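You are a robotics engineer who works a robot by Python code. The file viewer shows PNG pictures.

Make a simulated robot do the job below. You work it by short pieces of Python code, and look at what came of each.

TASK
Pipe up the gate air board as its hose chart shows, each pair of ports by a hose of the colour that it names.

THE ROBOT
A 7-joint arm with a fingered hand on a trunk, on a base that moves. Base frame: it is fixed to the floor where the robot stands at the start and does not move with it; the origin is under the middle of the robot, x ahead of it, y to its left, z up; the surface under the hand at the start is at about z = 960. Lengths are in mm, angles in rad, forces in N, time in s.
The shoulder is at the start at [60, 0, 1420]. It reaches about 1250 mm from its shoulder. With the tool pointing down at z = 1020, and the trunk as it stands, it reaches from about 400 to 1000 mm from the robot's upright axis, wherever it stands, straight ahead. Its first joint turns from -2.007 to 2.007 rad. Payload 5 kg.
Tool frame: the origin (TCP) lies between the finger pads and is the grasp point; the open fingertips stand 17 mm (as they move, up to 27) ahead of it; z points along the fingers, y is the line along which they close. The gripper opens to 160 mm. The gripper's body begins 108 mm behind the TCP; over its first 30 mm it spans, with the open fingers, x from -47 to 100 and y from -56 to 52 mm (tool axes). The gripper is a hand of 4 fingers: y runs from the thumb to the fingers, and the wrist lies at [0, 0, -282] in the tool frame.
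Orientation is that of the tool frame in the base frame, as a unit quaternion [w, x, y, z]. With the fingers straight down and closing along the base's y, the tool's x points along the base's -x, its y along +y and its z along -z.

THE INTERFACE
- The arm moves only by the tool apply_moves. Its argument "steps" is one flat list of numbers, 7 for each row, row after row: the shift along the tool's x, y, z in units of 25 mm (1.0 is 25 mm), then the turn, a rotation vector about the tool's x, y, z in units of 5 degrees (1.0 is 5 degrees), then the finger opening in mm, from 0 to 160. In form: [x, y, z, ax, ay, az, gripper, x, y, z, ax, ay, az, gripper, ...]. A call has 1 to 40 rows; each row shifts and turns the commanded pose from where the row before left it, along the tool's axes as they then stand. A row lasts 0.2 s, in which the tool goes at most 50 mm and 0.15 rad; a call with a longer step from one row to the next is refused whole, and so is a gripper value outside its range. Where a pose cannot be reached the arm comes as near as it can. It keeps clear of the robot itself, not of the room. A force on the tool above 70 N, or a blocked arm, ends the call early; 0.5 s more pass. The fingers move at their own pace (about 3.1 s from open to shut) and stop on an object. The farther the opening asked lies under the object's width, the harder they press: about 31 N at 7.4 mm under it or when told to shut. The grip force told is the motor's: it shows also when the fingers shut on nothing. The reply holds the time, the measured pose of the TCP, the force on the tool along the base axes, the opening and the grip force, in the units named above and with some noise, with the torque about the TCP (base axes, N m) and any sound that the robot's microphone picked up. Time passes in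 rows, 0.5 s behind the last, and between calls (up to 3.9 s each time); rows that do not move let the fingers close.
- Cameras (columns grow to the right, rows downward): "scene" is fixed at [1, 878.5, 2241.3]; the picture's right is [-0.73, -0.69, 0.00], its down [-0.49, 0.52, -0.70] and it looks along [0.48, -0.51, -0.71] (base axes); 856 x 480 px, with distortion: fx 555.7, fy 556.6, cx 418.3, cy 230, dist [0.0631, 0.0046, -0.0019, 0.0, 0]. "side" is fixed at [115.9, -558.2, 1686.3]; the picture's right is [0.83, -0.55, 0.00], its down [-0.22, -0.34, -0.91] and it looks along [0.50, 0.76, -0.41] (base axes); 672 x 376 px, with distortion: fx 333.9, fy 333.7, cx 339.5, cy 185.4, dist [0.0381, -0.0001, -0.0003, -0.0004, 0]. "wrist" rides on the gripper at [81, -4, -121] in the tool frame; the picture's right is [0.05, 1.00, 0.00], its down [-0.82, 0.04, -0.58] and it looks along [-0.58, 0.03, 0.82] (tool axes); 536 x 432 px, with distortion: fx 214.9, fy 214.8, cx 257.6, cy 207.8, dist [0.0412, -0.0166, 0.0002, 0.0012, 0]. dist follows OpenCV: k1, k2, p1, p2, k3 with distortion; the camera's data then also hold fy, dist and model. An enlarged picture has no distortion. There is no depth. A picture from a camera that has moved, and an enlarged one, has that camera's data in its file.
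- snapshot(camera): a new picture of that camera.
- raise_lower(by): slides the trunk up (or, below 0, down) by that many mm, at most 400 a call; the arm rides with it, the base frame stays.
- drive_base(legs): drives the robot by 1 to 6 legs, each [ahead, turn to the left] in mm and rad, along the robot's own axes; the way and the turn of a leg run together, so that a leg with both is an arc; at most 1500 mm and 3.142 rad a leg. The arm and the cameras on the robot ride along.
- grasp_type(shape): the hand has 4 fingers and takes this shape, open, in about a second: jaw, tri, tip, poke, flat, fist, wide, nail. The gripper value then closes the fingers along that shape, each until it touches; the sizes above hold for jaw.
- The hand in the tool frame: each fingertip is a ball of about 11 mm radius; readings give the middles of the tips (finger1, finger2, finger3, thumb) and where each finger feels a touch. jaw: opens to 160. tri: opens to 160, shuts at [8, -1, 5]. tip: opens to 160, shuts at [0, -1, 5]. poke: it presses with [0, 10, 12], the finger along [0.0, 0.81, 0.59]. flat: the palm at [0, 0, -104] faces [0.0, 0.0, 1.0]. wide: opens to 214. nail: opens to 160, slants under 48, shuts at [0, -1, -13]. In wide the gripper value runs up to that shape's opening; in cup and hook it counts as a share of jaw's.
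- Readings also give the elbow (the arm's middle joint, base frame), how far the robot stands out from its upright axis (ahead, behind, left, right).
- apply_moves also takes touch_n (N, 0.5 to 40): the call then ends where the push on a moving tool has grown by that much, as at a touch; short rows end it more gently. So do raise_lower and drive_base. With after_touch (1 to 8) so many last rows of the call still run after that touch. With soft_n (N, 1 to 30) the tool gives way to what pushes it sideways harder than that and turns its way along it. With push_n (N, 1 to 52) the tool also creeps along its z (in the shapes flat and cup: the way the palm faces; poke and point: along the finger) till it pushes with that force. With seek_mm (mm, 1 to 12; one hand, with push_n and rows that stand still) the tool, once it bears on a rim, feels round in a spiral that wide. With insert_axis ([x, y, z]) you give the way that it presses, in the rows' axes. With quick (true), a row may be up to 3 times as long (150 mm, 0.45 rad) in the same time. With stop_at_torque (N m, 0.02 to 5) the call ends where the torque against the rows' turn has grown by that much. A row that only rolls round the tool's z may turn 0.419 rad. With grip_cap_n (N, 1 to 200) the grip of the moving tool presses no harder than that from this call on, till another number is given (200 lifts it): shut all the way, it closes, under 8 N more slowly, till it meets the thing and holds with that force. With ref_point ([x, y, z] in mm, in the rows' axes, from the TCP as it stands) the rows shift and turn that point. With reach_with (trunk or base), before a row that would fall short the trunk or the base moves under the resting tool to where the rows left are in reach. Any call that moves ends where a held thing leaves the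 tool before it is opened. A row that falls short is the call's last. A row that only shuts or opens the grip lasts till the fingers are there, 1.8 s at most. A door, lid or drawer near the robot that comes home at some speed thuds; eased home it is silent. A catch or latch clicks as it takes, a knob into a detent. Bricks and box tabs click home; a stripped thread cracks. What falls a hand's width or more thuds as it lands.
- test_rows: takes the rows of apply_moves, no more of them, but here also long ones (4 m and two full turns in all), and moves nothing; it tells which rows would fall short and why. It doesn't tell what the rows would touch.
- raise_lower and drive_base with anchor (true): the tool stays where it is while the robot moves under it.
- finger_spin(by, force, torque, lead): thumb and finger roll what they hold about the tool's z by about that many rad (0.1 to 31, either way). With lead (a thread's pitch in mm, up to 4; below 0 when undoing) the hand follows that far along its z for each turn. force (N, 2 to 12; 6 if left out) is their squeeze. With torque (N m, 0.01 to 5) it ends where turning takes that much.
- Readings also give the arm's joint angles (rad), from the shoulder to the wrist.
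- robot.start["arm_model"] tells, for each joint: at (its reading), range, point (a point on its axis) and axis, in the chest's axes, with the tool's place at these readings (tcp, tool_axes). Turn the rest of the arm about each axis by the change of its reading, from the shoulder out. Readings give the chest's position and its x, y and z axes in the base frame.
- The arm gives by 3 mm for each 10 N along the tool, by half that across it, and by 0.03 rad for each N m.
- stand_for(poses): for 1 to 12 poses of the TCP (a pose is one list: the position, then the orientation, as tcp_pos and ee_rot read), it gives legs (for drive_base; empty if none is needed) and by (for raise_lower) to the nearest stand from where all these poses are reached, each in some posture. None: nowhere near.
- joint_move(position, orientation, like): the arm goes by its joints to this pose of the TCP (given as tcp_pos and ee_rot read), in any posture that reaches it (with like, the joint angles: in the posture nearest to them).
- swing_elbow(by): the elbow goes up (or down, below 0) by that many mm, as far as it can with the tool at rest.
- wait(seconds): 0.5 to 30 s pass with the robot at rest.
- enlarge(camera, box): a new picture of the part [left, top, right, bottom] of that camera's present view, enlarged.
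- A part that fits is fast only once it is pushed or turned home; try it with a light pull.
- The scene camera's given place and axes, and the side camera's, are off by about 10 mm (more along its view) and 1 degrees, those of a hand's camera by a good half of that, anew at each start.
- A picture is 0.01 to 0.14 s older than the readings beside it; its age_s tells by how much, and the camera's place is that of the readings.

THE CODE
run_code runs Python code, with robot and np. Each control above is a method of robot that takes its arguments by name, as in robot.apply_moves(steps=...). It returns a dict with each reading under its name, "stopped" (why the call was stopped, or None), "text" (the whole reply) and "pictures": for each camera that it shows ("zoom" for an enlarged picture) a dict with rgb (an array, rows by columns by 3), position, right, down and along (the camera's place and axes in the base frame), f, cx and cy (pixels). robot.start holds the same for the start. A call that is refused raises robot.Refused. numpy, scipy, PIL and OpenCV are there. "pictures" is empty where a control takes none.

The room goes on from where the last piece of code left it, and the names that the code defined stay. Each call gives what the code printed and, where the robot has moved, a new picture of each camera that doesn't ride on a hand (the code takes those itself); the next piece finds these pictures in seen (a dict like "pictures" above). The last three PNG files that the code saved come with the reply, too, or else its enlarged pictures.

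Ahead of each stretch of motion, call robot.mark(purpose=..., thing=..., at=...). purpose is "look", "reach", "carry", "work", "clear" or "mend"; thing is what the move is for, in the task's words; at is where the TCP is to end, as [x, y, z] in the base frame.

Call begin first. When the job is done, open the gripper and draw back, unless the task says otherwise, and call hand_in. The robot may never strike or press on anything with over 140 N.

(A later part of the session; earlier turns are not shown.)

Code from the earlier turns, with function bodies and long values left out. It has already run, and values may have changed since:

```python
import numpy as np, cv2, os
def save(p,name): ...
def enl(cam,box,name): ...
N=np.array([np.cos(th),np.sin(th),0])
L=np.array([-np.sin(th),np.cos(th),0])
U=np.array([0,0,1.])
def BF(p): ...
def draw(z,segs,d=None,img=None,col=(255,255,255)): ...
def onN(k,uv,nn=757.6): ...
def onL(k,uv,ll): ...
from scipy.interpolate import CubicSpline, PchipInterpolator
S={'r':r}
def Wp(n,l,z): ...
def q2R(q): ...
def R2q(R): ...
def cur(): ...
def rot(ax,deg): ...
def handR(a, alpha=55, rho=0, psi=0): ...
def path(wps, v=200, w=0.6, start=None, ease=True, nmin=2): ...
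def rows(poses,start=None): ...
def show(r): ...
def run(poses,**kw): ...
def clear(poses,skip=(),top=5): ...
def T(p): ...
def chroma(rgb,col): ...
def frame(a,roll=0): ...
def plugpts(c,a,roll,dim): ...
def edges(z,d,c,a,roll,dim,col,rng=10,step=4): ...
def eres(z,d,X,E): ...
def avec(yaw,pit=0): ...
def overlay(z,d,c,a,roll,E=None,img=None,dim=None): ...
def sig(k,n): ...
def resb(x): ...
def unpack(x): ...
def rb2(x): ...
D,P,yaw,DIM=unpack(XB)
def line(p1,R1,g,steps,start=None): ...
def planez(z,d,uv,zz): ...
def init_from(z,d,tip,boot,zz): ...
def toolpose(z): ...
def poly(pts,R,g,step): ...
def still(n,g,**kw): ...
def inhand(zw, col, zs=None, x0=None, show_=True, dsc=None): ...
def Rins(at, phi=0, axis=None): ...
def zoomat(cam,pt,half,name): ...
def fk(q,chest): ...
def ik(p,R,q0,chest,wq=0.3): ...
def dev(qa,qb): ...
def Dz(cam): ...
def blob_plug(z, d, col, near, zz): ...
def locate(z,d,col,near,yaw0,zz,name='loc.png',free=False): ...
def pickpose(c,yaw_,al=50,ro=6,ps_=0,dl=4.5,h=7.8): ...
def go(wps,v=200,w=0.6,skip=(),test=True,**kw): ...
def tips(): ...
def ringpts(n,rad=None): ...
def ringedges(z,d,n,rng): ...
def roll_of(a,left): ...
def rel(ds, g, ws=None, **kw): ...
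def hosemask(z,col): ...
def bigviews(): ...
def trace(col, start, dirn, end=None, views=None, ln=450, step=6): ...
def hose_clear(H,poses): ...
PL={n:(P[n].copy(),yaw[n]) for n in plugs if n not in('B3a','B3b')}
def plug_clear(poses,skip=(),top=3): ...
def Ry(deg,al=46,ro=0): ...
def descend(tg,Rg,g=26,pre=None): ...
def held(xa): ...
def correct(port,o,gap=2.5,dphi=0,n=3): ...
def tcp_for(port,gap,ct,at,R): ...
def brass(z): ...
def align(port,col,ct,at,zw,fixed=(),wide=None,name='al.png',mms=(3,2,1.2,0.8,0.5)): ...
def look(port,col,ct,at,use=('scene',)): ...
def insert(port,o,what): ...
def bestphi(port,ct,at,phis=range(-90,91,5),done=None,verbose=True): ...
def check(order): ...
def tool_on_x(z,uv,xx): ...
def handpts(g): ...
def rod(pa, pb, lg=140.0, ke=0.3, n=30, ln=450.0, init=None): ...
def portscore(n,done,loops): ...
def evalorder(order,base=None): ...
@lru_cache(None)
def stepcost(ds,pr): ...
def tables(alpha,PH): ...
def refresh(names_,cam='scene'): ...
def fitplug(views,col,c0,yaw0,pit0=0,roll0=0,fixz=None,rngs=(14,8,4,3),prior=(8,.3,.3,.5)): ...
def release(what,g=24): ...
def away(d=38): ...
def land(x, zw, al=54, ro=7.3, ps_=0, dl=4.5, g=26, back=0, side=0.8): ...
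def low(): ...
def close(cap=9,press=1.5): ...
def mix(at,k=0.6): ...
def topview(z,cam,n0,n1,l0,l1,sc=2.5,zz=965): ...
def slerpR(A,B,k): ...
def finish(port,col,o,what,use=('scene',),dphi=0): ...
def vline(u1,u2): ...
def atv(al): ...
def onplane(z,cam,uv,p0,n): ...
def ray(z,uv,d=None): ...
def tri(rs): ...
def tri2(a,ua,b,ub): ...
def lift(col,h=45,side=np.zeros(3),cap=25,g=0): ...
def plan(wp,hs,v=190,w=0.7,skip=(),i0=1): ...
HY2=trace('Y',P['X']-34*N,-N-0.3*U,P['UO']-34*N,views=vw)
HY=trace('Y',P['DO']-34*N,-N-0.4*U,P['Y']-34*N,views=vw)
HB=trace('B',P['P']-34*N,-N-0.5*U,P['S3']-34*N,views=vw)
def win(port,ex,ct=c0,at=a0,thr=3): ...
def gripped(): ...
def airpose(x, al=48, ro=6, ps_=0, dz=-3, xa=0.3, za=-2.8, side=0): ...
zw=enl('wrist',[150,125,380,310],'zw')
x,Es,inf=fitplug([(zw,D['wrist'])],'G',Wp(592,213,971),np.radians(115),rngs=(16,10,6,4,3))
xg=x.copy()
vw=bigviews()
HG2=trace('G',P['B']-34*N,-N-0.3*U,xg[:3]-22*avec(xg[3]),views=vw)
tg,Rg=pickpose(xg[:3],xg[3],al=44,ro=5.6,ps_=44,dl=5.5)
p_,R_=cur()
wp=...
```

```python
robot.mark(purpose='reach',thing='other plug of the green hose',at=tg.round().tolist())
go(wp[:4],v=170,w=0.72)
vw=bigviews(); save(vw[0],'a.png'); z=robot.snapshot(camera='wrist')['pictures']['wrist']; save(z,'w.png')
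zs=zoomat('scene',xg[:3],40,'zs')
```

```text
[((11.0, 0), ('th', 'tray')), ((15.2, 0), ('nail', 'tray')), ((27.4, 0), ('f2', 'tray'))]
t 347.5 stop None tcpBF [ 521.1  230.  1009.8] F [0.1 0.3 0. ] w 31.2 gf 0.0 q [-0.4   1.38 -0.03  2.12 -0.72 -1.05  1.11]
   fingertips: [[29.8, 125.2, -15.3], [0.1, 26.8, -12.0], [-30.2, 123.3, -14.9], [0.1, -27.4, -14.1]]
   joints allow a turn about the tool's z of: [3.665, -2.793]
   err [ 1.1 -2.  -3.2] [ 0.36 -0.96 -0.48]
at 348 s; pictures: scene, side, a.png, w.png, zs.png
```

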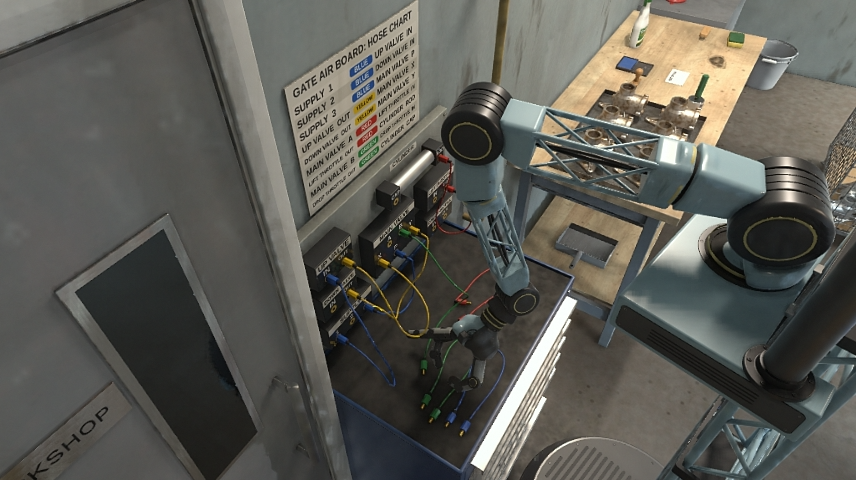

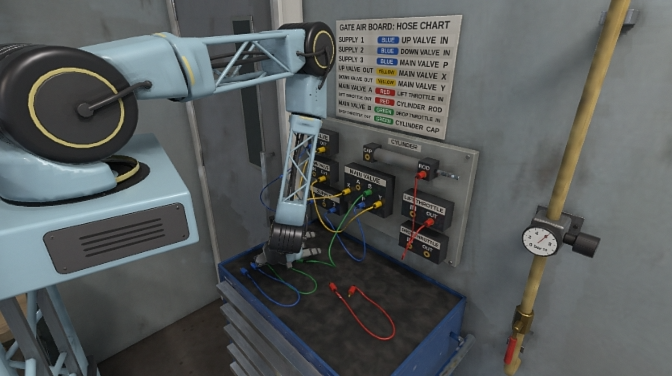

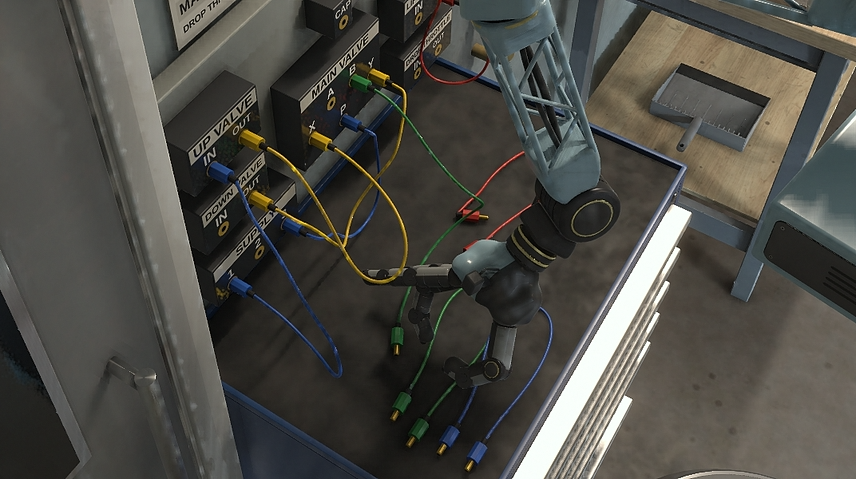

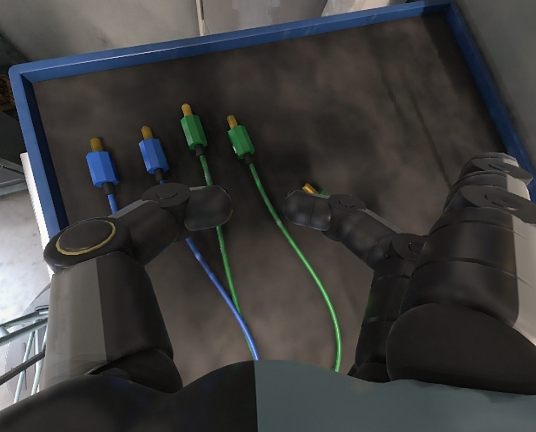

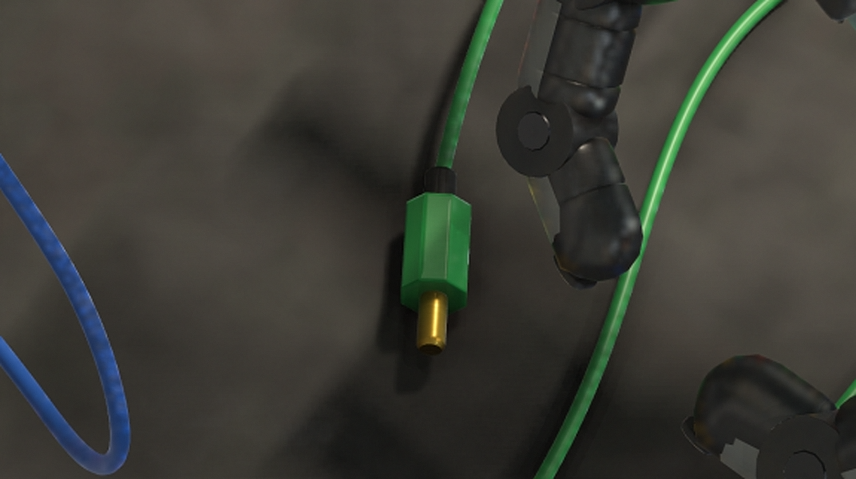

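```python
refresh(['G2a']); c,yw=PL['G2a']; ah=avec(yw-np.radians(44)); lf=np.cross(U,ah)
tg,Rg=pickpose(c,yw,al=44,ro=5.6,ps_=44,dl=7.6)
for g_ in (32,36):
  for sd in (5,7,9): print(g_,sd,plug_clear([(tg+sd*lf,Rg,g_)],top=4))
tg=tg+7*lf
go([(tg+34*U-18*N+8*L,Rg,34),(tg+24*U,Rg,34)],v=130,w=0.6)
zw=enl('wrist',[170,125,360,275],'zw'); x=locate(zw,D['wrist'],'G',c,yw,970.5)
```

```text
G2a plug [587.8 212.1 971. ] yaw 119.5 pitch -0.1 roll -2.7 inl 94 99
32 5 [((4.5, 0), ('nail', 'G2a')), ((6.3, 0), ('th', 'G2a')), ((6.5, 0), ('f2', 'G2a')), ((44.2, 0), ('th', 'G1a'))]
32 7 [((4.9, 0), ('f2', 'G2a')), ((6.3, 0), ('nail', 'G2a')), ((8.1, 0), ('th', 'G2a')), ((43.6, 0), ('th', 'G1a'))]
32 9 [((3.2, 0), ('f2', 'G2a')), ((5.5, 0), ('nail', 'G2a')), ((9.8, 0), ('th', 'G2a')), ((43.1, 0), ('th', 'G1a'))]
36 5 [((6.2, 0), ('nail', 'G2a')), ((8.0, 0), ('th', 'G2a')), ((8.6, 0), ('f2', 'G2a')), ((43.6, 0), ('th', 'G1a'))]
36 7 [((7.0, 0), ('f2', 'G2a')), ((7.3, 0), ('nail', 'G2a')), ((9.8, 0), ('th', 'G2a')), ((43.1, 0), ('th', 'G1a'))]
36 9 [((5.4, 0), ('f2', 'G2a')), ((7.8, 0), ('nail', 'G2a')), ((11.6, 0), ('th', 'G2a')), ((42.6, 0), ('th', 'G1a'))]
[((23.3, 4), ('f3', 'tray')), ((24.0, 4), ('nail', 'tray')), ((26.2, 4), ('th', 'tray'))]
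t 348.9 stop None tcpBF [589.2 215.1 991.9] F [-0.3  0.7 -0.4] w 33.3 gf 0.0 q [-0.35  1.38 -0.06  1.92 -0.99 -0.91  1.28]
   fingertips: [[29.8, 125.2, -15.3], [0.0, 27.1, -11.7], [-30.2, 123.3, -14.9], [0.2, -28.4, -14.3]]
   joints allow a turn about the tool's z of: [4.363, -3.316]
   err [-0.5  0.3  0.8] [-0.12  0.31  0.33]
plug [589.5 213.3 970.6] yaw 119.1 pitch -0.0 roll -2.2 inl 84 86
at 349 s; pictures: scene, side, zw.png, loc.png
```

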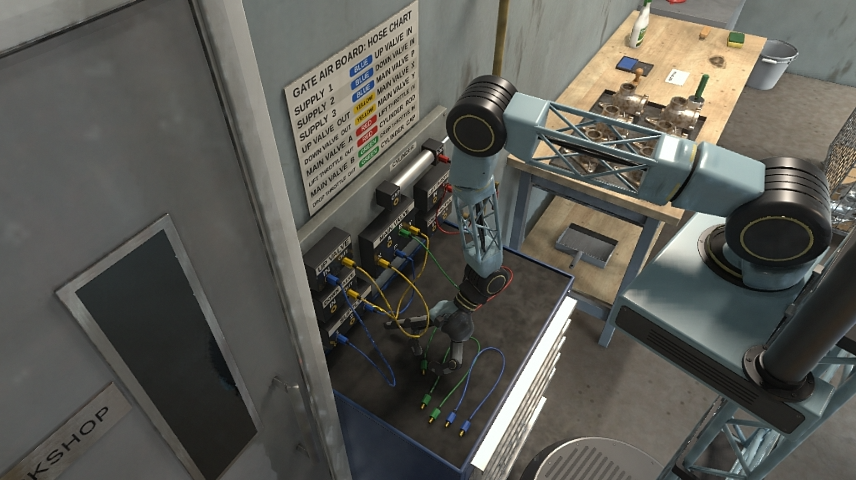

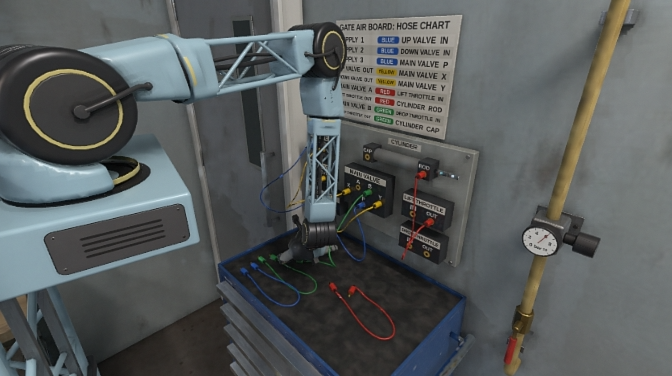

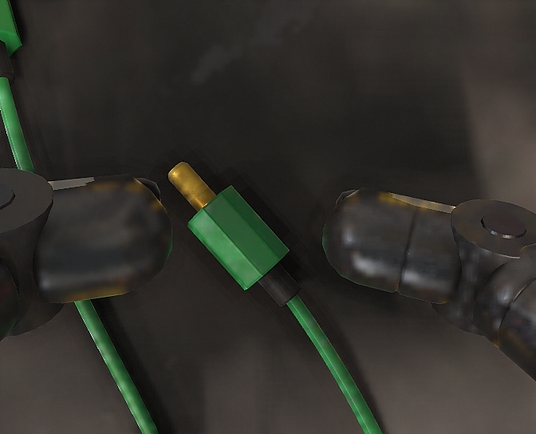

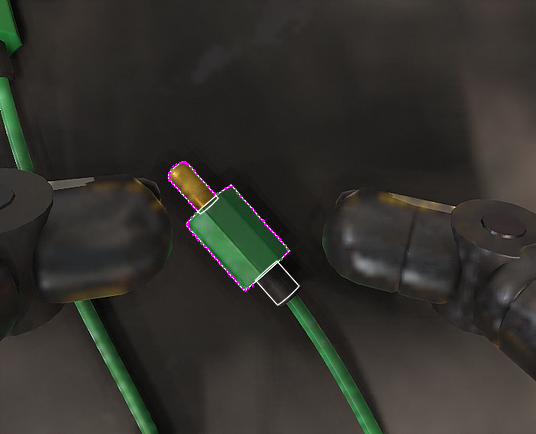

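```python
land(x,zw,al=44,ro=5.6,ps_=32,dl=6.5,side=5.2,g=31)
print(low())
zw=enl('wrist',[170,125,360,275],'zw0'); x2=locate(zw,D['wrist'],'G',x[:3],x[3],970.5,name=None)
pp,RR=toolpose(zw); print('plug in tool',(RR.T@(x2[:3]-pp)).round(1))
```

```text
shift [2.  0.3 0. ] h 24.2 turn 11.3
t 351.3 stop stopped in row 9: the force on the tool changed by as much as was asked; the commanded pose now lies on the row's line, as far along as the tool got tcpBF [590.7 217.2 967.1] F [-0.   0.5  2.8] w 31.0 gf 0.2 q [-0.36  1.44 -0.09  1.8  -1.22 -0.89  1.35]
   fingertips: [[29.8, 125.2, -15.3], [-0.2, 25.6, -12.7], [-31.0, 126.0, -16.2], [-0.1, -28.1, -14.2]]
   touch: [-, -, [-37.0, 124.5, -8.1], -]
   joints allow a turn about the tool's z of: [1.745, -4.189]
   stopped in row 9: the force on the tool changed by as much as was asked; the commanded pose now lies on the row's line, as far along as the tool got
tips [[712.7, 221.5, 1010.8], [614.8, 206.9, 978.6], [715.1, 176.8, 969.6], [561.3, 208.8, 974.5]]
976.5357846006677
plug [588.5 214.4 970.6] yaw 119.1 pitch 0.2 roll -4.7 inl 86 98
plug in tool [ 0.3 -1.3 -5.9]
at 351 s; pictures: scene, side, zw0.png
```

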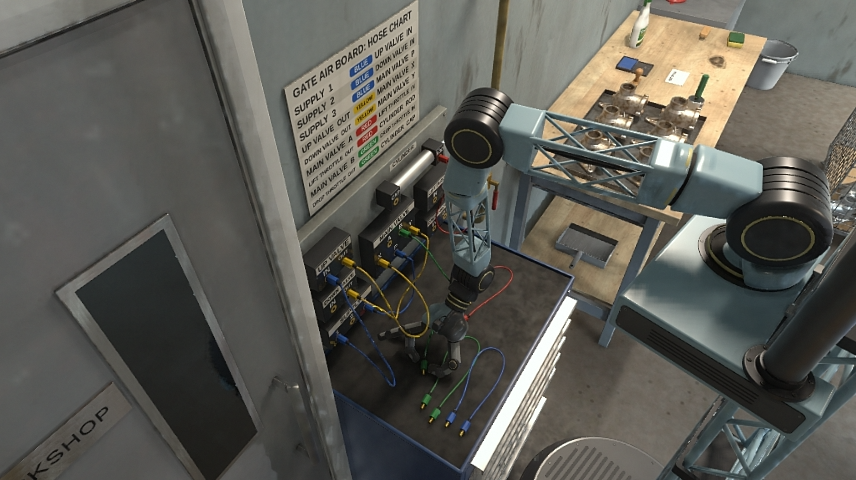

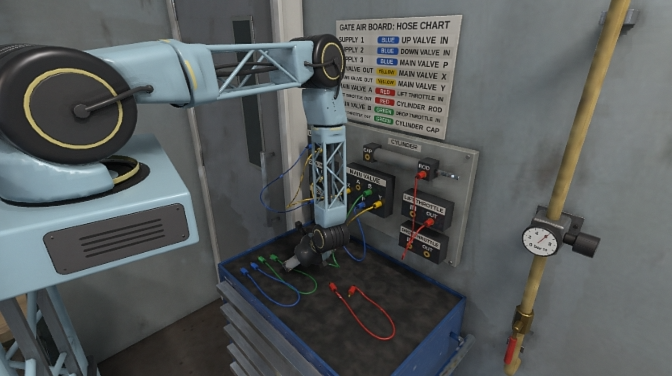

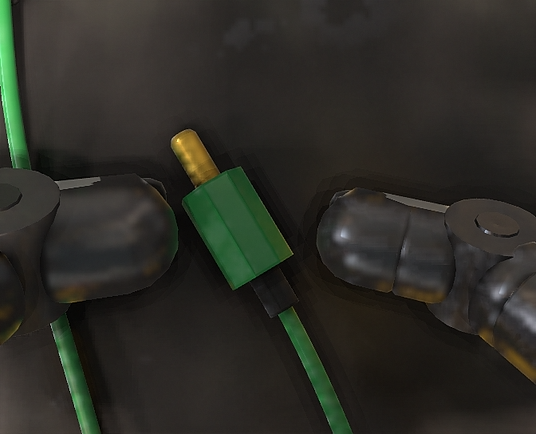

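```python
close(); zw=enl('wrist',[170,125,360,275],'zw')
```

```text
t 353.3 stop None tcpBF [593.4 214.6 968.2] F [ 3.4 -2.3  8.3] w 8.5 gf 8.8 q [-0.36  1.44 -0.09  1.8  -1.19 -0.89  1.32]
   mean force: [0.8, -1.15, 7.04]
   fingertips: [[30.1, 114.8, -6.8], [0.3, 12.0, -11.9], [-30.0, 120.4, -10.6], [-0.5, -20.0, -14.5]]
   touch: [-, [-1.4, 5.6, -6.7], [-35.9, 119.6, -5.7], [-2.0, -11.0, -5.4]]
   joints allow a turn about the tool's z of: [1.745, -4.189]
tips [[705.2, 225.0, 1007.2], [603.8, 206.0, 978.4], [712.6, 178.4, 969.4], [571.8, 205.5, 975.9]]
at 353 s; pictures: scene, side, zw.png
```

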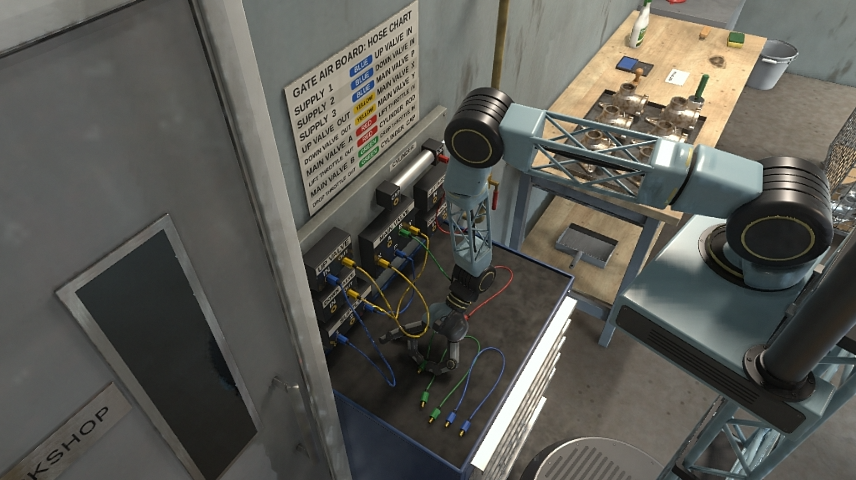

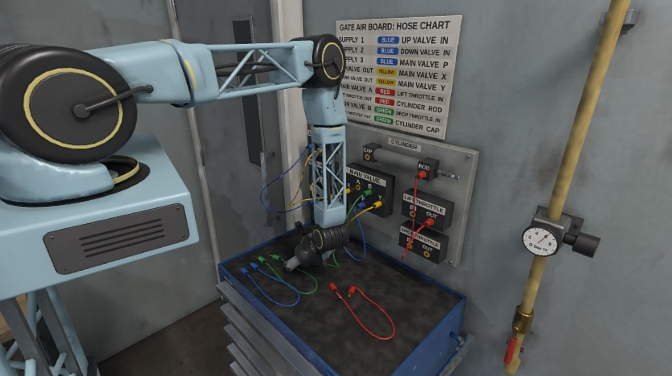

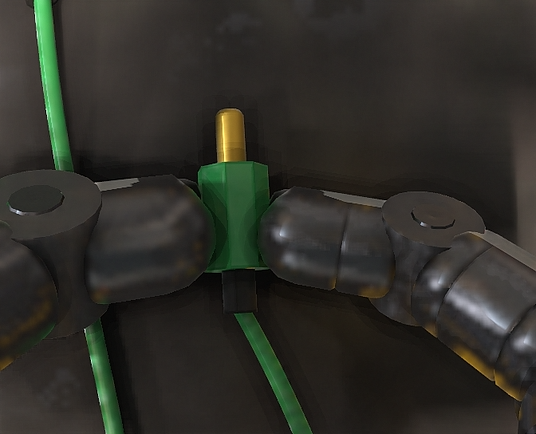

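```python
del PL['G2a']
robot.mark(purpose='carry',thing='green hose plug to DROP THROTTLE IN',at=(P['TI']-30*N).round().tolist())
ct,at=lift('G',42,-75*N-10*L)
am=mix(at,0.3); bestphi('TI',ct,am,phis=range(-90,-36,3))
vw=bigviews(); HR1=trace('R',P['LO']-34*N,-N-0.5*U,P['ROD']-34*N,views=vw); print(np.array([BF(h) for h in HR1[::6]]).round().tolist())
phi=-62; Ri=Rins(am,phi); pre=tcp_for('TI',12,ct,am,Ri)-2*L; p_,R_=cur()
wp=[(Wp(492,160,1085),Ry(40,44,4),0),(Wp(505,40,1140),Ry(15,44,0),0),(Wp(550,-120,1130),Rins(am,-35),0),(Wp(630,-215,1100),Ri,0),(Wp(706,-200,1100),Ri,0),(pre-6*N-35*L,Ri,0),(pre,Ri,0)]
ps=plan(wp,dict(R1=HR1,Y2=HY2,Y1=HY),v=180,w=0.7)
print(robot.test_rows(steps=rows(ps+[(pre+28*N,Ri,0)]))['text'][:200])
```

```text
t 354.8 stop None tcpBF [ 517.1  205.2 1010.3] F [-0.6 -0.8 -0.6] w 5.3 gf 11.7 q [-0.36  1.36 -0.1   2.03 -1.12 -0.95  1.18]
   fingertips: [[29.7, 94.1, 4.9], [-0.3, 11.7, -10.5], [-29.5, 98.4, 3.1], [0.2, -18.8, -13.2]]
   touch: [-, [-0.4, 4.8, -4.6], -, [-2.5, -11.5, -5.5]]
   joints allow a turn about the tool's z of: [4.712, -3.84]
in hand c [ 2.  -1.7 -3.4] alpha 39.5 side -4.3 sd [0.  0.1 0.3] [0.1 0.3] off [0. 0. 0.] n 117 0
TI -90:10 -87:12 -84:12 -81:13 -78:13 -75:13 -72:13 -69:13 -66:13 -63:13 -60:13 -57:10 -54:8 -51:7 -48:7 -45:7 -42:7 -39:5
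[[723.0, -172.0, 1218.0], [712.0, -147.0, 1240.0], [724.0, -132.0, 1269.0], [729.0, -132.0, 1305.0], [724.0, -136.0, 1340.0], [732.0, -155.0, 1369.0], [746.0, -172.0, 1397.0], [759.0, -185.0, 1428.0], [770.0, -196.0, 1460.0], [771.0, -195.0, 1495.0], [751.0, -174.0, 1510.0], [742.0, -159.0, 1480.0], [737.0, -153.0, 1445.0]]
rows 26
R1 [((35, 22, 2), 'th'), ((40, 24, 1), 'palm')]
Y2 [((71, 0, 31), 'cam'), ((89, 0, 30), 'palm')]
Y1 [((75, 0, 28), 'f1'), ((97, 0, 34), 'f3')]
[((37.0, 22), ('th', 'LO')), ((41.1, 24), ('palm', 'LO')), ((63.8, 24), ('cam', 'LO'))]
[((28.9, 24), ('nail', 'DROP')), ((29.8, 19), ('f3', 'rimR')), ((31.7, 24), ('th', 'DROP'))]
every row is in reach
every row is in reach
fingertips at the last pose, as now bent (base frame): [[791.0, -17.0, 1024.0], [754.0, 22.0, 1094.0], [738.0, 4.0, 1004.0], [752.0, 35.0, 1122.0]]
at 355 s; pictures: scene, side, ih.png, tr.png
```

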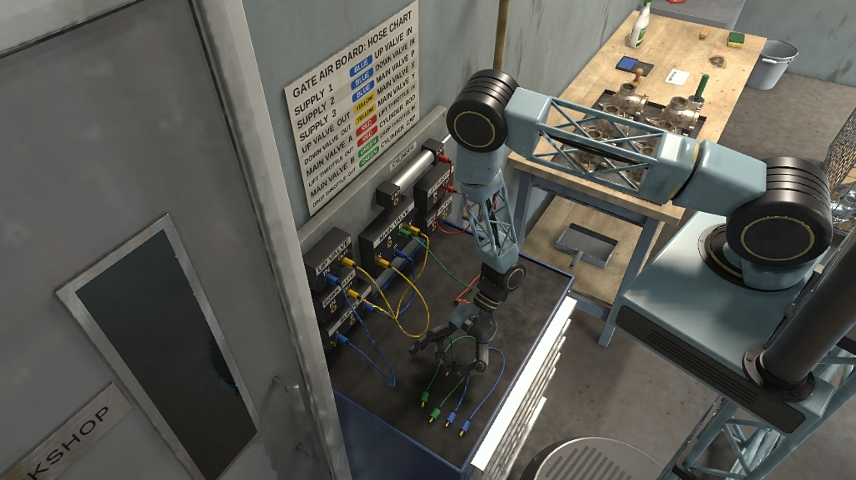

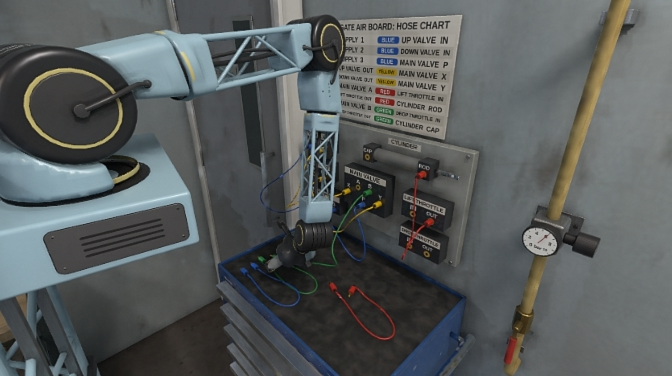

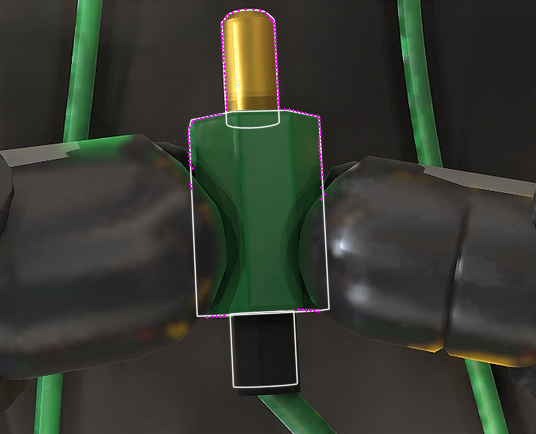

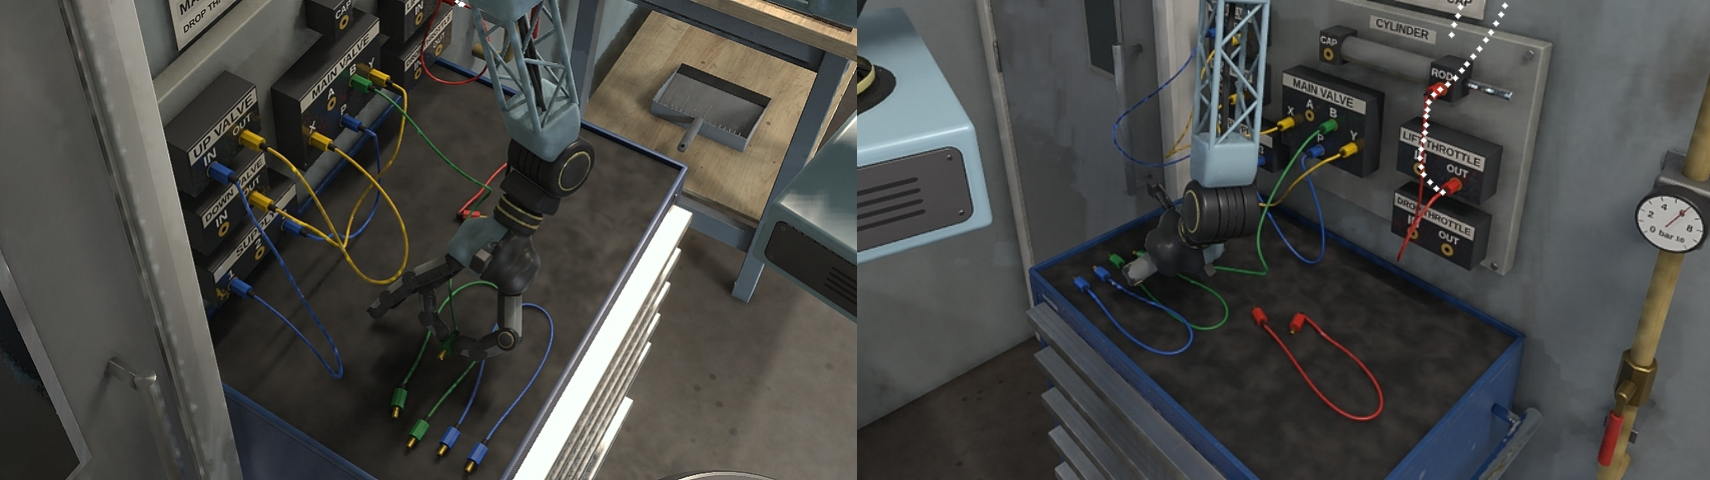

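```python
pts=np.array([Wp(*q) for q in [[723,-172,1218],[690,-168,1205],[669,-163,1178],[665,-151,1144],[683,-138,1117],[713,-122,1108],[746,-116,1119],[754,-115,1153],[749,-120,1188],[740,-124,1223],[733,-129,1258],[729,-132,1293],[723,-133,1329]]])
HR1=PchipInterpolator(np.arange(13),pts)(np.linspace(0,12,73))
print(hose_clear(HR1,ps[:-6]))
go(wp[:4],v=180,w=0.7)
vw=bigviews(); save(vw[0],'a.png'); save(vw[1],'b.png'); z=robot.snapshot(camera='wrist')['pictures']['wrist']; save(z,'w.png')
```

```text
[((56, 19, 15), 'th'), ((77, 19, 18), 'nail'), ((92, 19, 19), 'f2'), ((100, 13, 18), 'f1')]
[((28.8, 0), ('f3', 'tray')), ((30.3, 20), ('f3', 'rimR')), ((37.0, 20), ('f1', 'rimR'))]
t 359.8 stop None tcpBF [ 634.2 -186.9 1108.7] F [11.7 58.  25.1] w 27.8 gf 25.1 q [ 0.65  1.38  0.1   1.72 -1.74 -1.13  2.89]
   fingertips: [[29.6, 29.1, 14.4], [0.4, 10.1, -9.0], [-30.3, 74.9, 12.3], [0.5, -15.2, -14.2]]
   touch: [-, [-3.0, 3.3, 1.6], -, [-3.1, -11.4, -1.2]]
   joints allow a turn about the tool's z of: [0.0, -6.283]
   err [ 4.2 28.1  8.7] [ 2.1  -2.74  5.65]
at 360 s; pictures: scene, side, a.png, b.png, w.png
```

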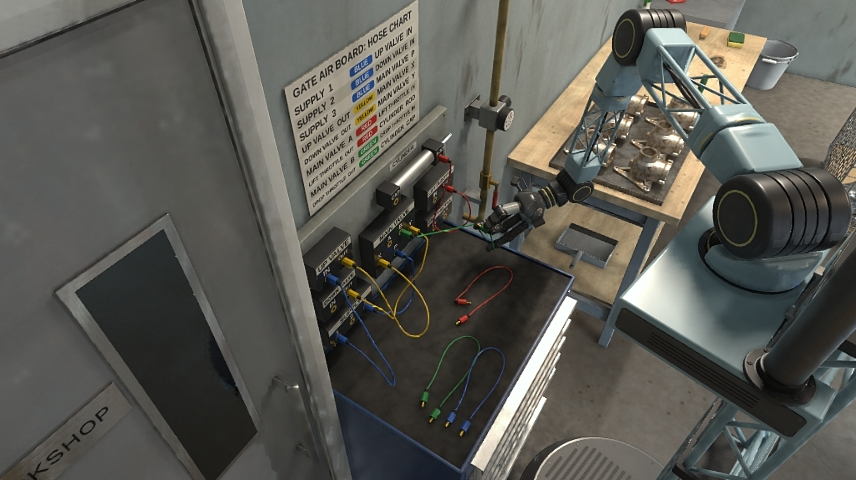

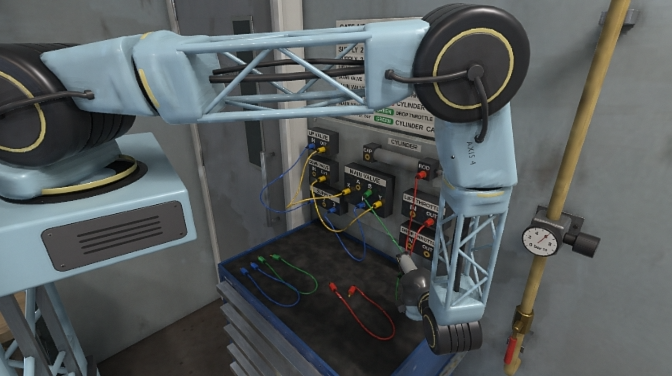

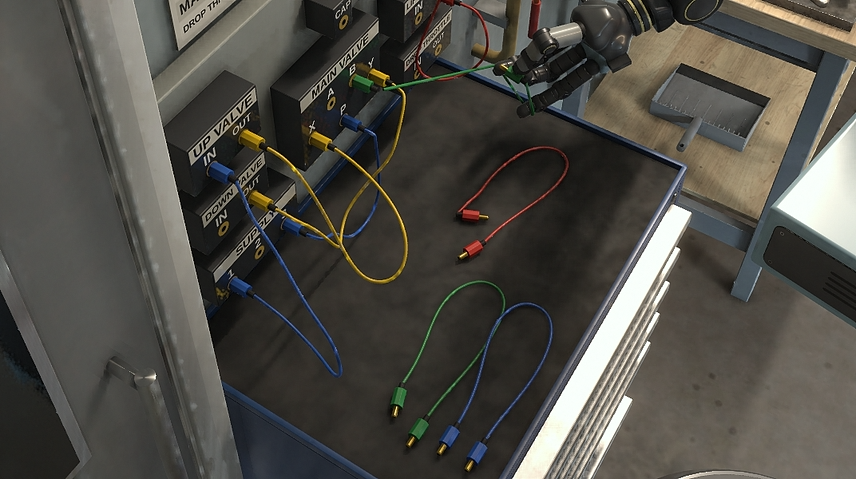

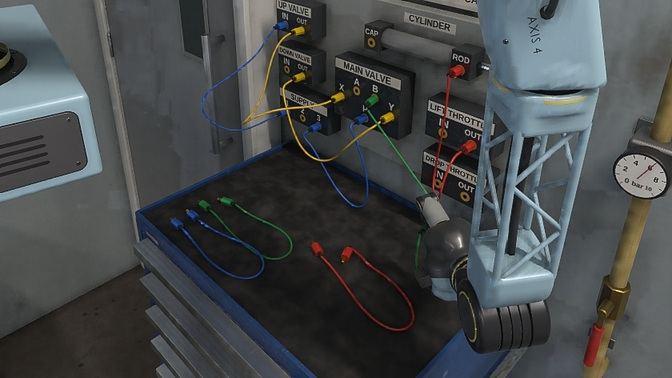

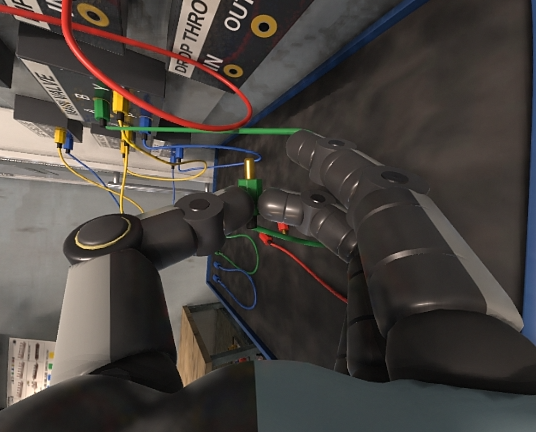

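```python
d=(0.08*N+0.85*L+0.5*U); d/=np.linalg.norm(d); p_,R_=cur()
robot.mark(purpose='mend',thing='slacken the green hose caught on the fingers',at=(p_+95*d).round().tolist())
r=rel([15*d,28*d,30*d,30*d,17*d],0); tips()
vw=bigviews(); z=robot.snapshot(camera='wrist')['pictures']['wrist']; save(z,'w.png')
zs=zoomat('scene',cur()[0]-40*U,55,'zs'); zd=zoomat('side',P['B']-15*N,30,'zd')
```

```text
t 361.7 stop None tcpBF [ 651.2 -108.1 1155.5] F [0.3 0.1 0.5] w 0.0 gf 11.8 q [ 0.59  1.25  0.19  1.96 -1.48 -0.99  2.76]
   fingertips: [[30.1, 93.6, 5.3], [-0.4, 14.5, -6.3], [-30.0, 90.9, 7.0], [0.2, -15.7, -13.0]]
   touch: [-, [-3.3, 6.8, 2.0], -, [-0.8, -6.9, -1.8]]
   joints allow a turn about the tool's z of: [0.175, -6.109]
tips [[672.6, -166.3, 1079.0], [646.1, -118.9, 1145.1], [627.6, -128.8, 1064.8], [644.0, -109.4, 1174.5]]
at 362 s; pictures: scene, side, w.png, zs.png, zd.png
```

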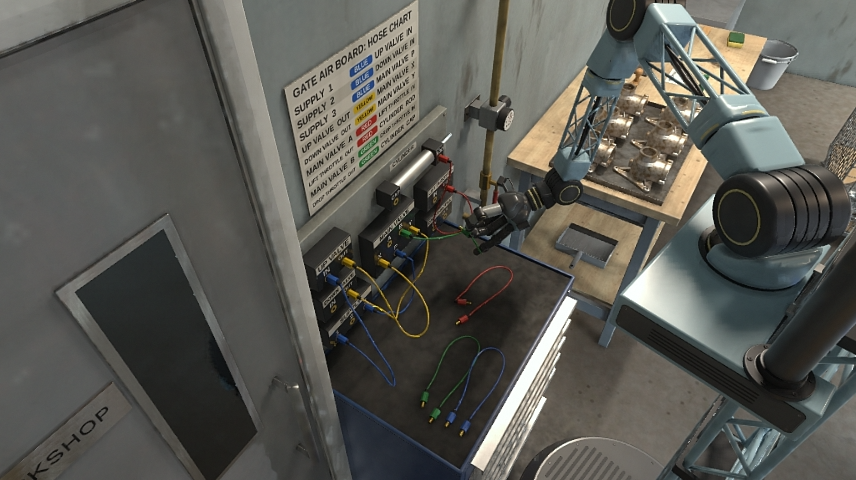

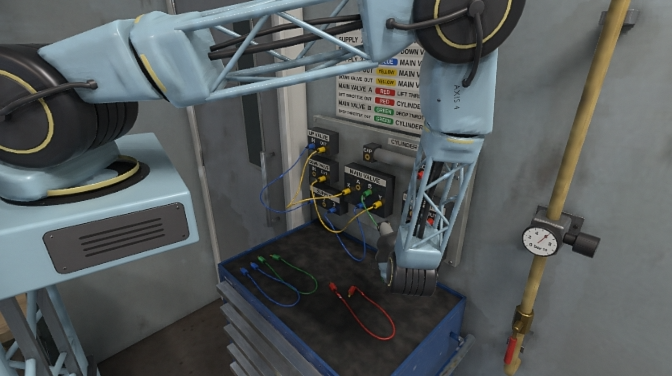

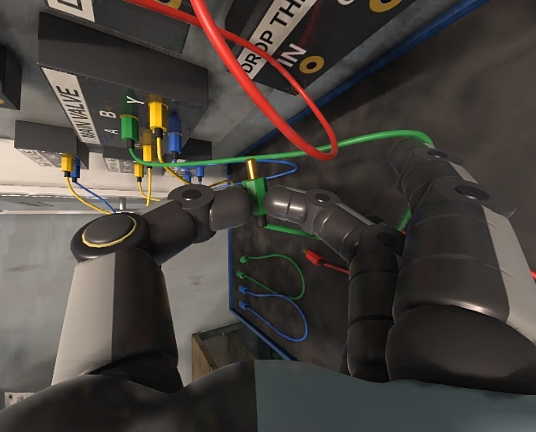

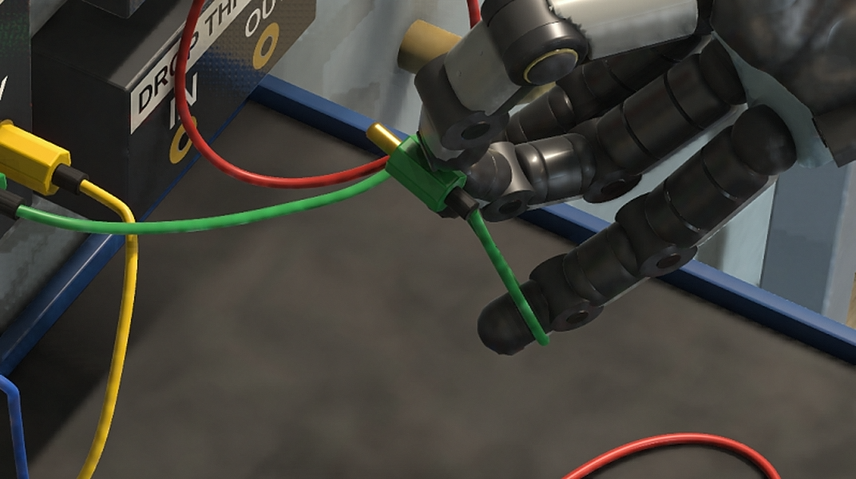

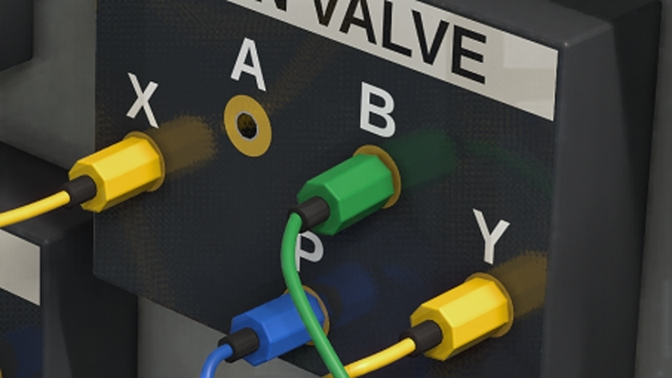

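```python
print(S['r']['text'])
zw=enl('wrist',[205,145,305,235],'zw'); p_,R_=cur()
zs=zoomat('scene',p_,30,'zs'); os.remove('zs.png')
al=np.radians(30)
ct,at=inhand(zw,'G',zs=zs,dsc=D['scene'],x0=(np.array([4,-1.5,2.]),np.array([np.cos(al),-0.15,np.sin(al)])/np.hypot(1,.15)))
```

```text
time: 361.7
tcp_pos: [659.8, 21.5, 1155.5]
ee_rot: [-0.5, 0.827, -0.116, 0.23]
ft_force: [0.3, 0.2, 0.5]
wrist_torque: [0.04, -0.02, -0.01]
width: 0.0
grasp_force: 11.8
shape: nail
fingertips: [[30.1, 93.6, 5.3], [-0.4, 14.5, -6.3], [-30.0, 90.9, 7.0], [0.2, -15.7, -13.0]]
touch: [-, [-3.3, 6.8, 2.0], -, [-0.8, -6.9, -1.8]]
joint angles: [0.588, 1.253, 0.19, 1.965, -1.478, -0.99, 2.758]
elbow: [471.2, -264.1, 1727.7]
joints allow a turn about the tool's z of: [0.175, -6.109]
trunk travel left (down, up): [-960.0, 30.0]
robot x, y, heading: [-0.9, 2.1, 0.002]
stands out: [709.0, 310.0, 350.0, 350.0]
chest position: [0.2, -0.2, 1605.9]
chest axes: [[1.0, -0.0005, -0.0001], [0.0005, 1.0, 0.0001], [0.0001, -0.0001, 1.0]]
in hand c [1.5 1.4 3.7] alpha 25.3 side -9.8 sd [0.  0.3 0.2] [0.2 0.1] off [-1.9  1.3 -0.5] n 93 94
at 362 s; pictures: zw.png, ih.png
```

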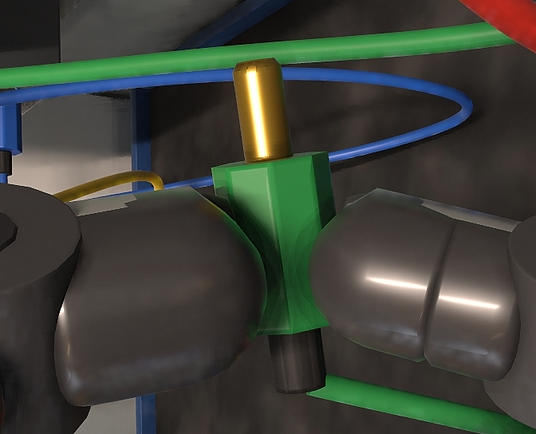

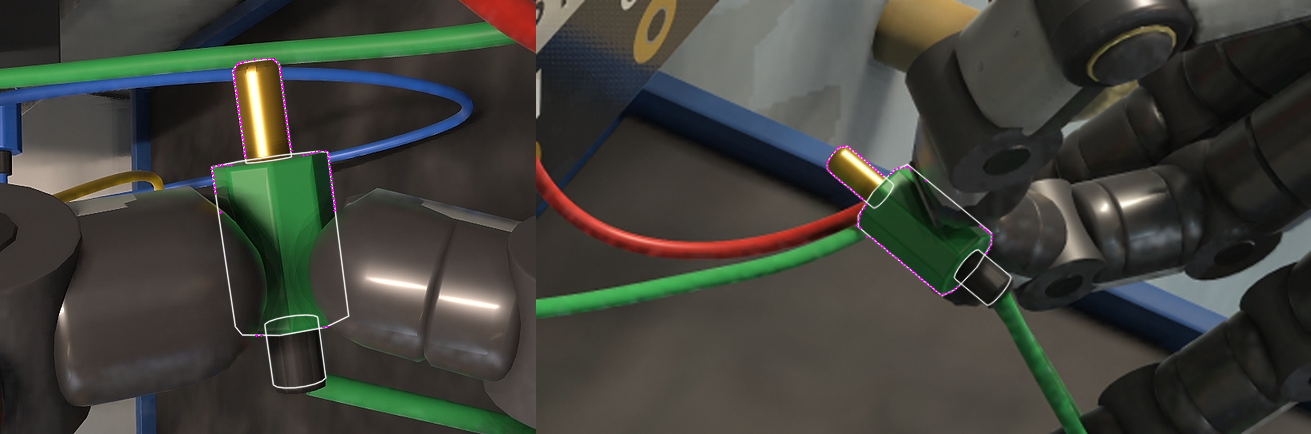

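```python
p_,R_=cur(); S['g']=0
wp=[(Wp(612,-88,1235),R_,0),(Wp(598,-62,1410),R_,0)]
robot.mark(purpose='mend',thing='shed the green hose from the fingers',at=wp[-1][0].round().tolist())
ps=plan(wp,dict(R1=HR1),v=120)
go(wp,v=120)
vw=bigviews(); z=robot.snapshot(camera='wrist')['pictures']['wrist']; save(z,'w.png')
zs=zoomat('scene',cur()[0]-60*U,70,'zs'); zd=zoomat('side',cur()[0]-100*U+50*N,70,'zd')
```

```text
rows 14
R1 [((15, 2, 18), 'f1'), ((31, 0, 18), 'f2')]
[((92.7, 5), ('f1', 'LO')), ((95.4, 12), ('f1', 'ROD')), ((101.7, 0), ('cam', 'LO'))]
[((87.9, 0), ('f1', 'DROP')), ((112.2, 0), ('f3', 'tray')), ((113.5, 0), ('nail', 'LIFT'))]
every row is in reach
[((79.6, 0), ('f1', 'DROP')), ((99.2, 0), ('f3', 'tray')), ((104.9, 0), ('nail', 'DROP'))]
t 365.5 stop None tcpBF [ 600.6  -64.9 1409.6] F [-0.5  0.8  0.1] w 0.0 gf 11.4 q [ 0.64  0.68  0.28  2.37 -1.48 -0.98  2.95]
   fingertips: [[30.1, 93.8, 5.3], [-0.4, 14.5, -6.3], [-30.1, 91.1, 5.0], [-0.1, -14.7, -11.9]]
   touch: [-, [-2.8, 7.3, 3.7], -, [-0.6, -7.8, 1.2]]
   joints allow a turn about the tool's z of: [0.0, -5.934]
   err [ 2.6 -2.9 -0.4] [ 0.03  0.06 -0.09]
at 366 s; pictures: scene, side, w.png, zs.png, zd.png
```

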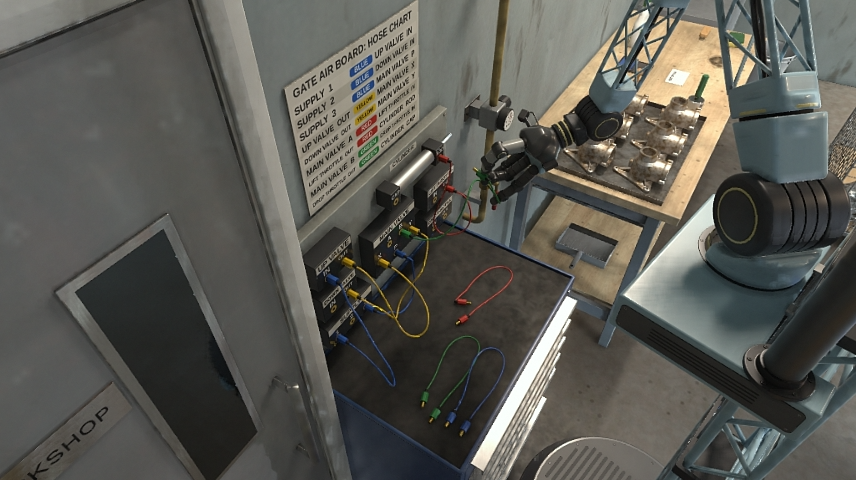

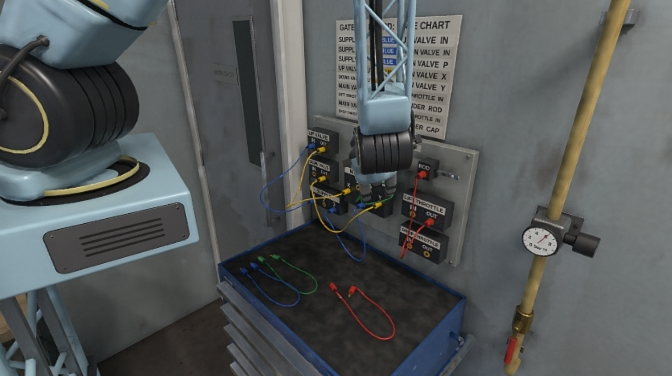

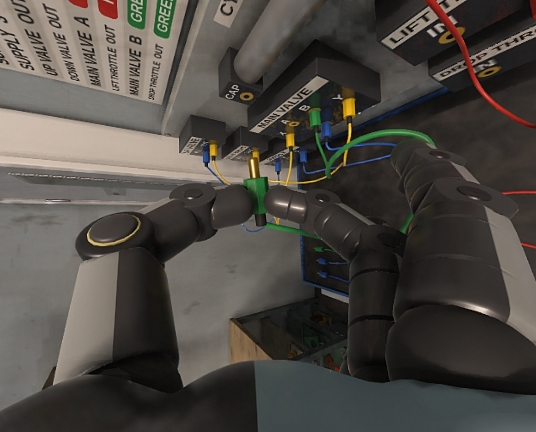

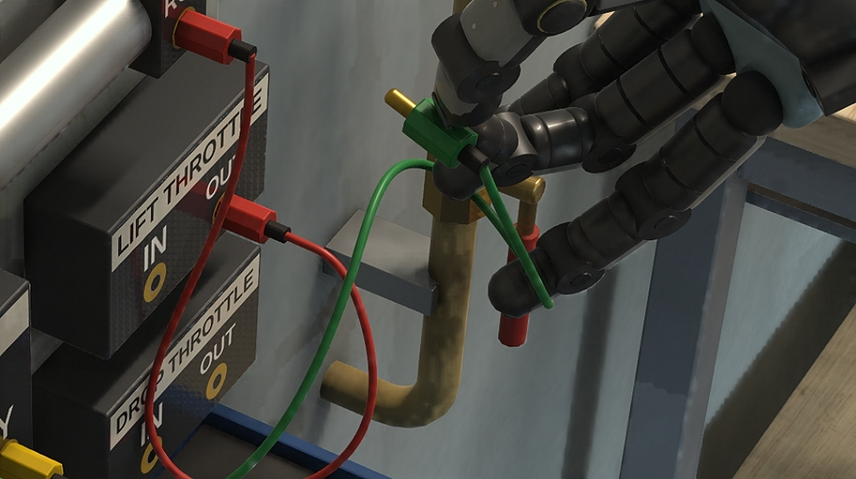

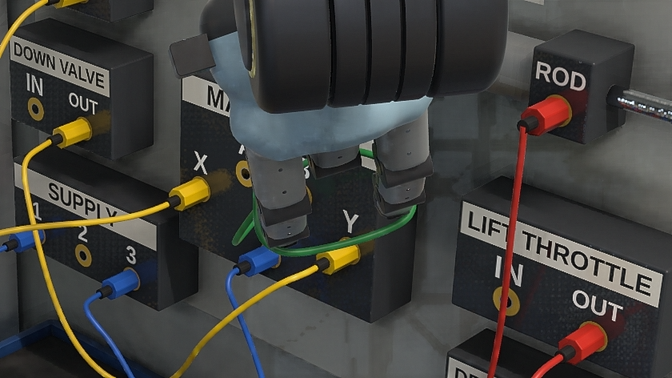

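```python
import inspect
p,R=cur(); print(BF(p),R.round(2)); tips()
zoomat('scene',p+20*N-60*U,110,'a'); zoomat('side',p+20*N-60*U,100,'b')
z=robot.snapshot(camera='wrist')['pictures']['wrist']; save(z,'c.png')
```

```text
[ 600.6  -64.9 1409.6] [[ 0.87  0.04  0.5 ]
 [-0.42 -0.47  0.77]
 [ 0.26 -0.88 -0.39]]
tips [[621.8, -123.2, 1332.9], [595.5, -75.7, 1399.2], [575.5, -86.9, 1319.5], [593.8, -65.8, 1427.2]]
at 366 s; pictures: a.png, b.png, c.png
```

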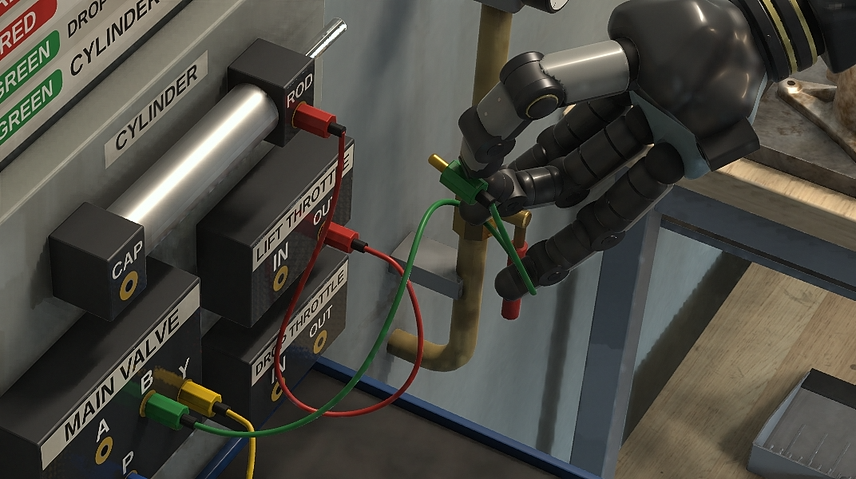

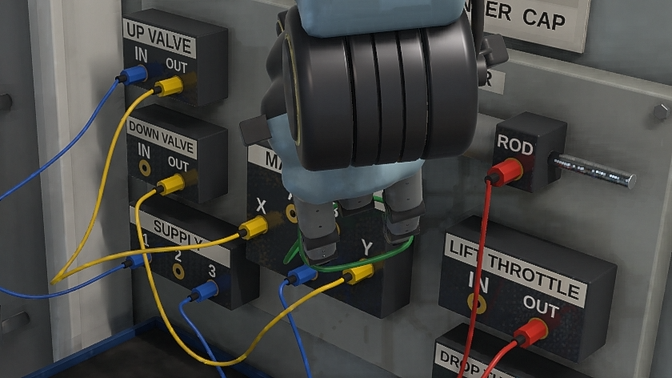

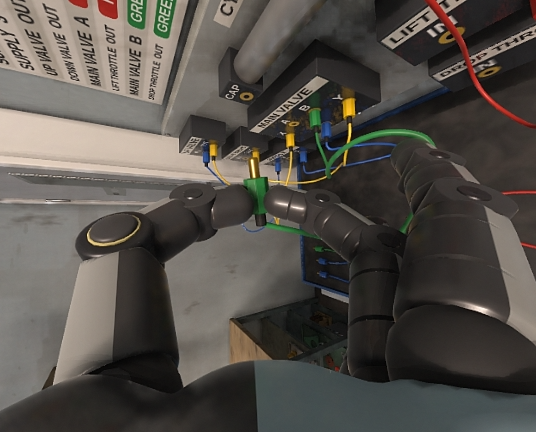

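```python
p,R=cur()
tgt=p+Wp(-8,-92,5)-Wp(0,0,0)
ps=path([(tgt,R,0)],v=60,w=0.5); clear(ps,top=3); t=robot.test_rows(steps=rows(ps))['text']; print(t[:300])
if t.startswith('every'):
    robot.mark(purpose='mend',thing='slide the green hose off the spare fingers',at=tgt.round().tolist())
    r=rel([(tgt-p)/18]*18,0,touch_n=3.5)
    p,R=cur(); print(BF(p),S['r']['joint_angles'] if 'joint_angles' in S['r'] else list(S['r'].keys()))
    zoomat('scene',p+20*N-60*U+40*L,110,'a'); zoomat('side',p+20*N-60*U,100,'b')
    z=robot.snapshot(camera='wrist')['pictures']['wrist']; save(z,'c.png')
```

```text
[((126.5, 0), ('f1', 'CYL')), ((139.5, 0), ('f1', 'LIFT')), ((154.3, 0), ('nail', 'CYL'))]
would fall short: row 7 (row 7: joint 7 at its end (1 is at the shoulder); short by 3.0 mm and 0.0 rad; another posture of the arm reaches the last pose; with reach_with the robot looks for a place from which the rows are in reach)
fingertips at the last pose, as now bent (base frame): [[644.0, -91.
at 366 s; pictures: scene, side
```

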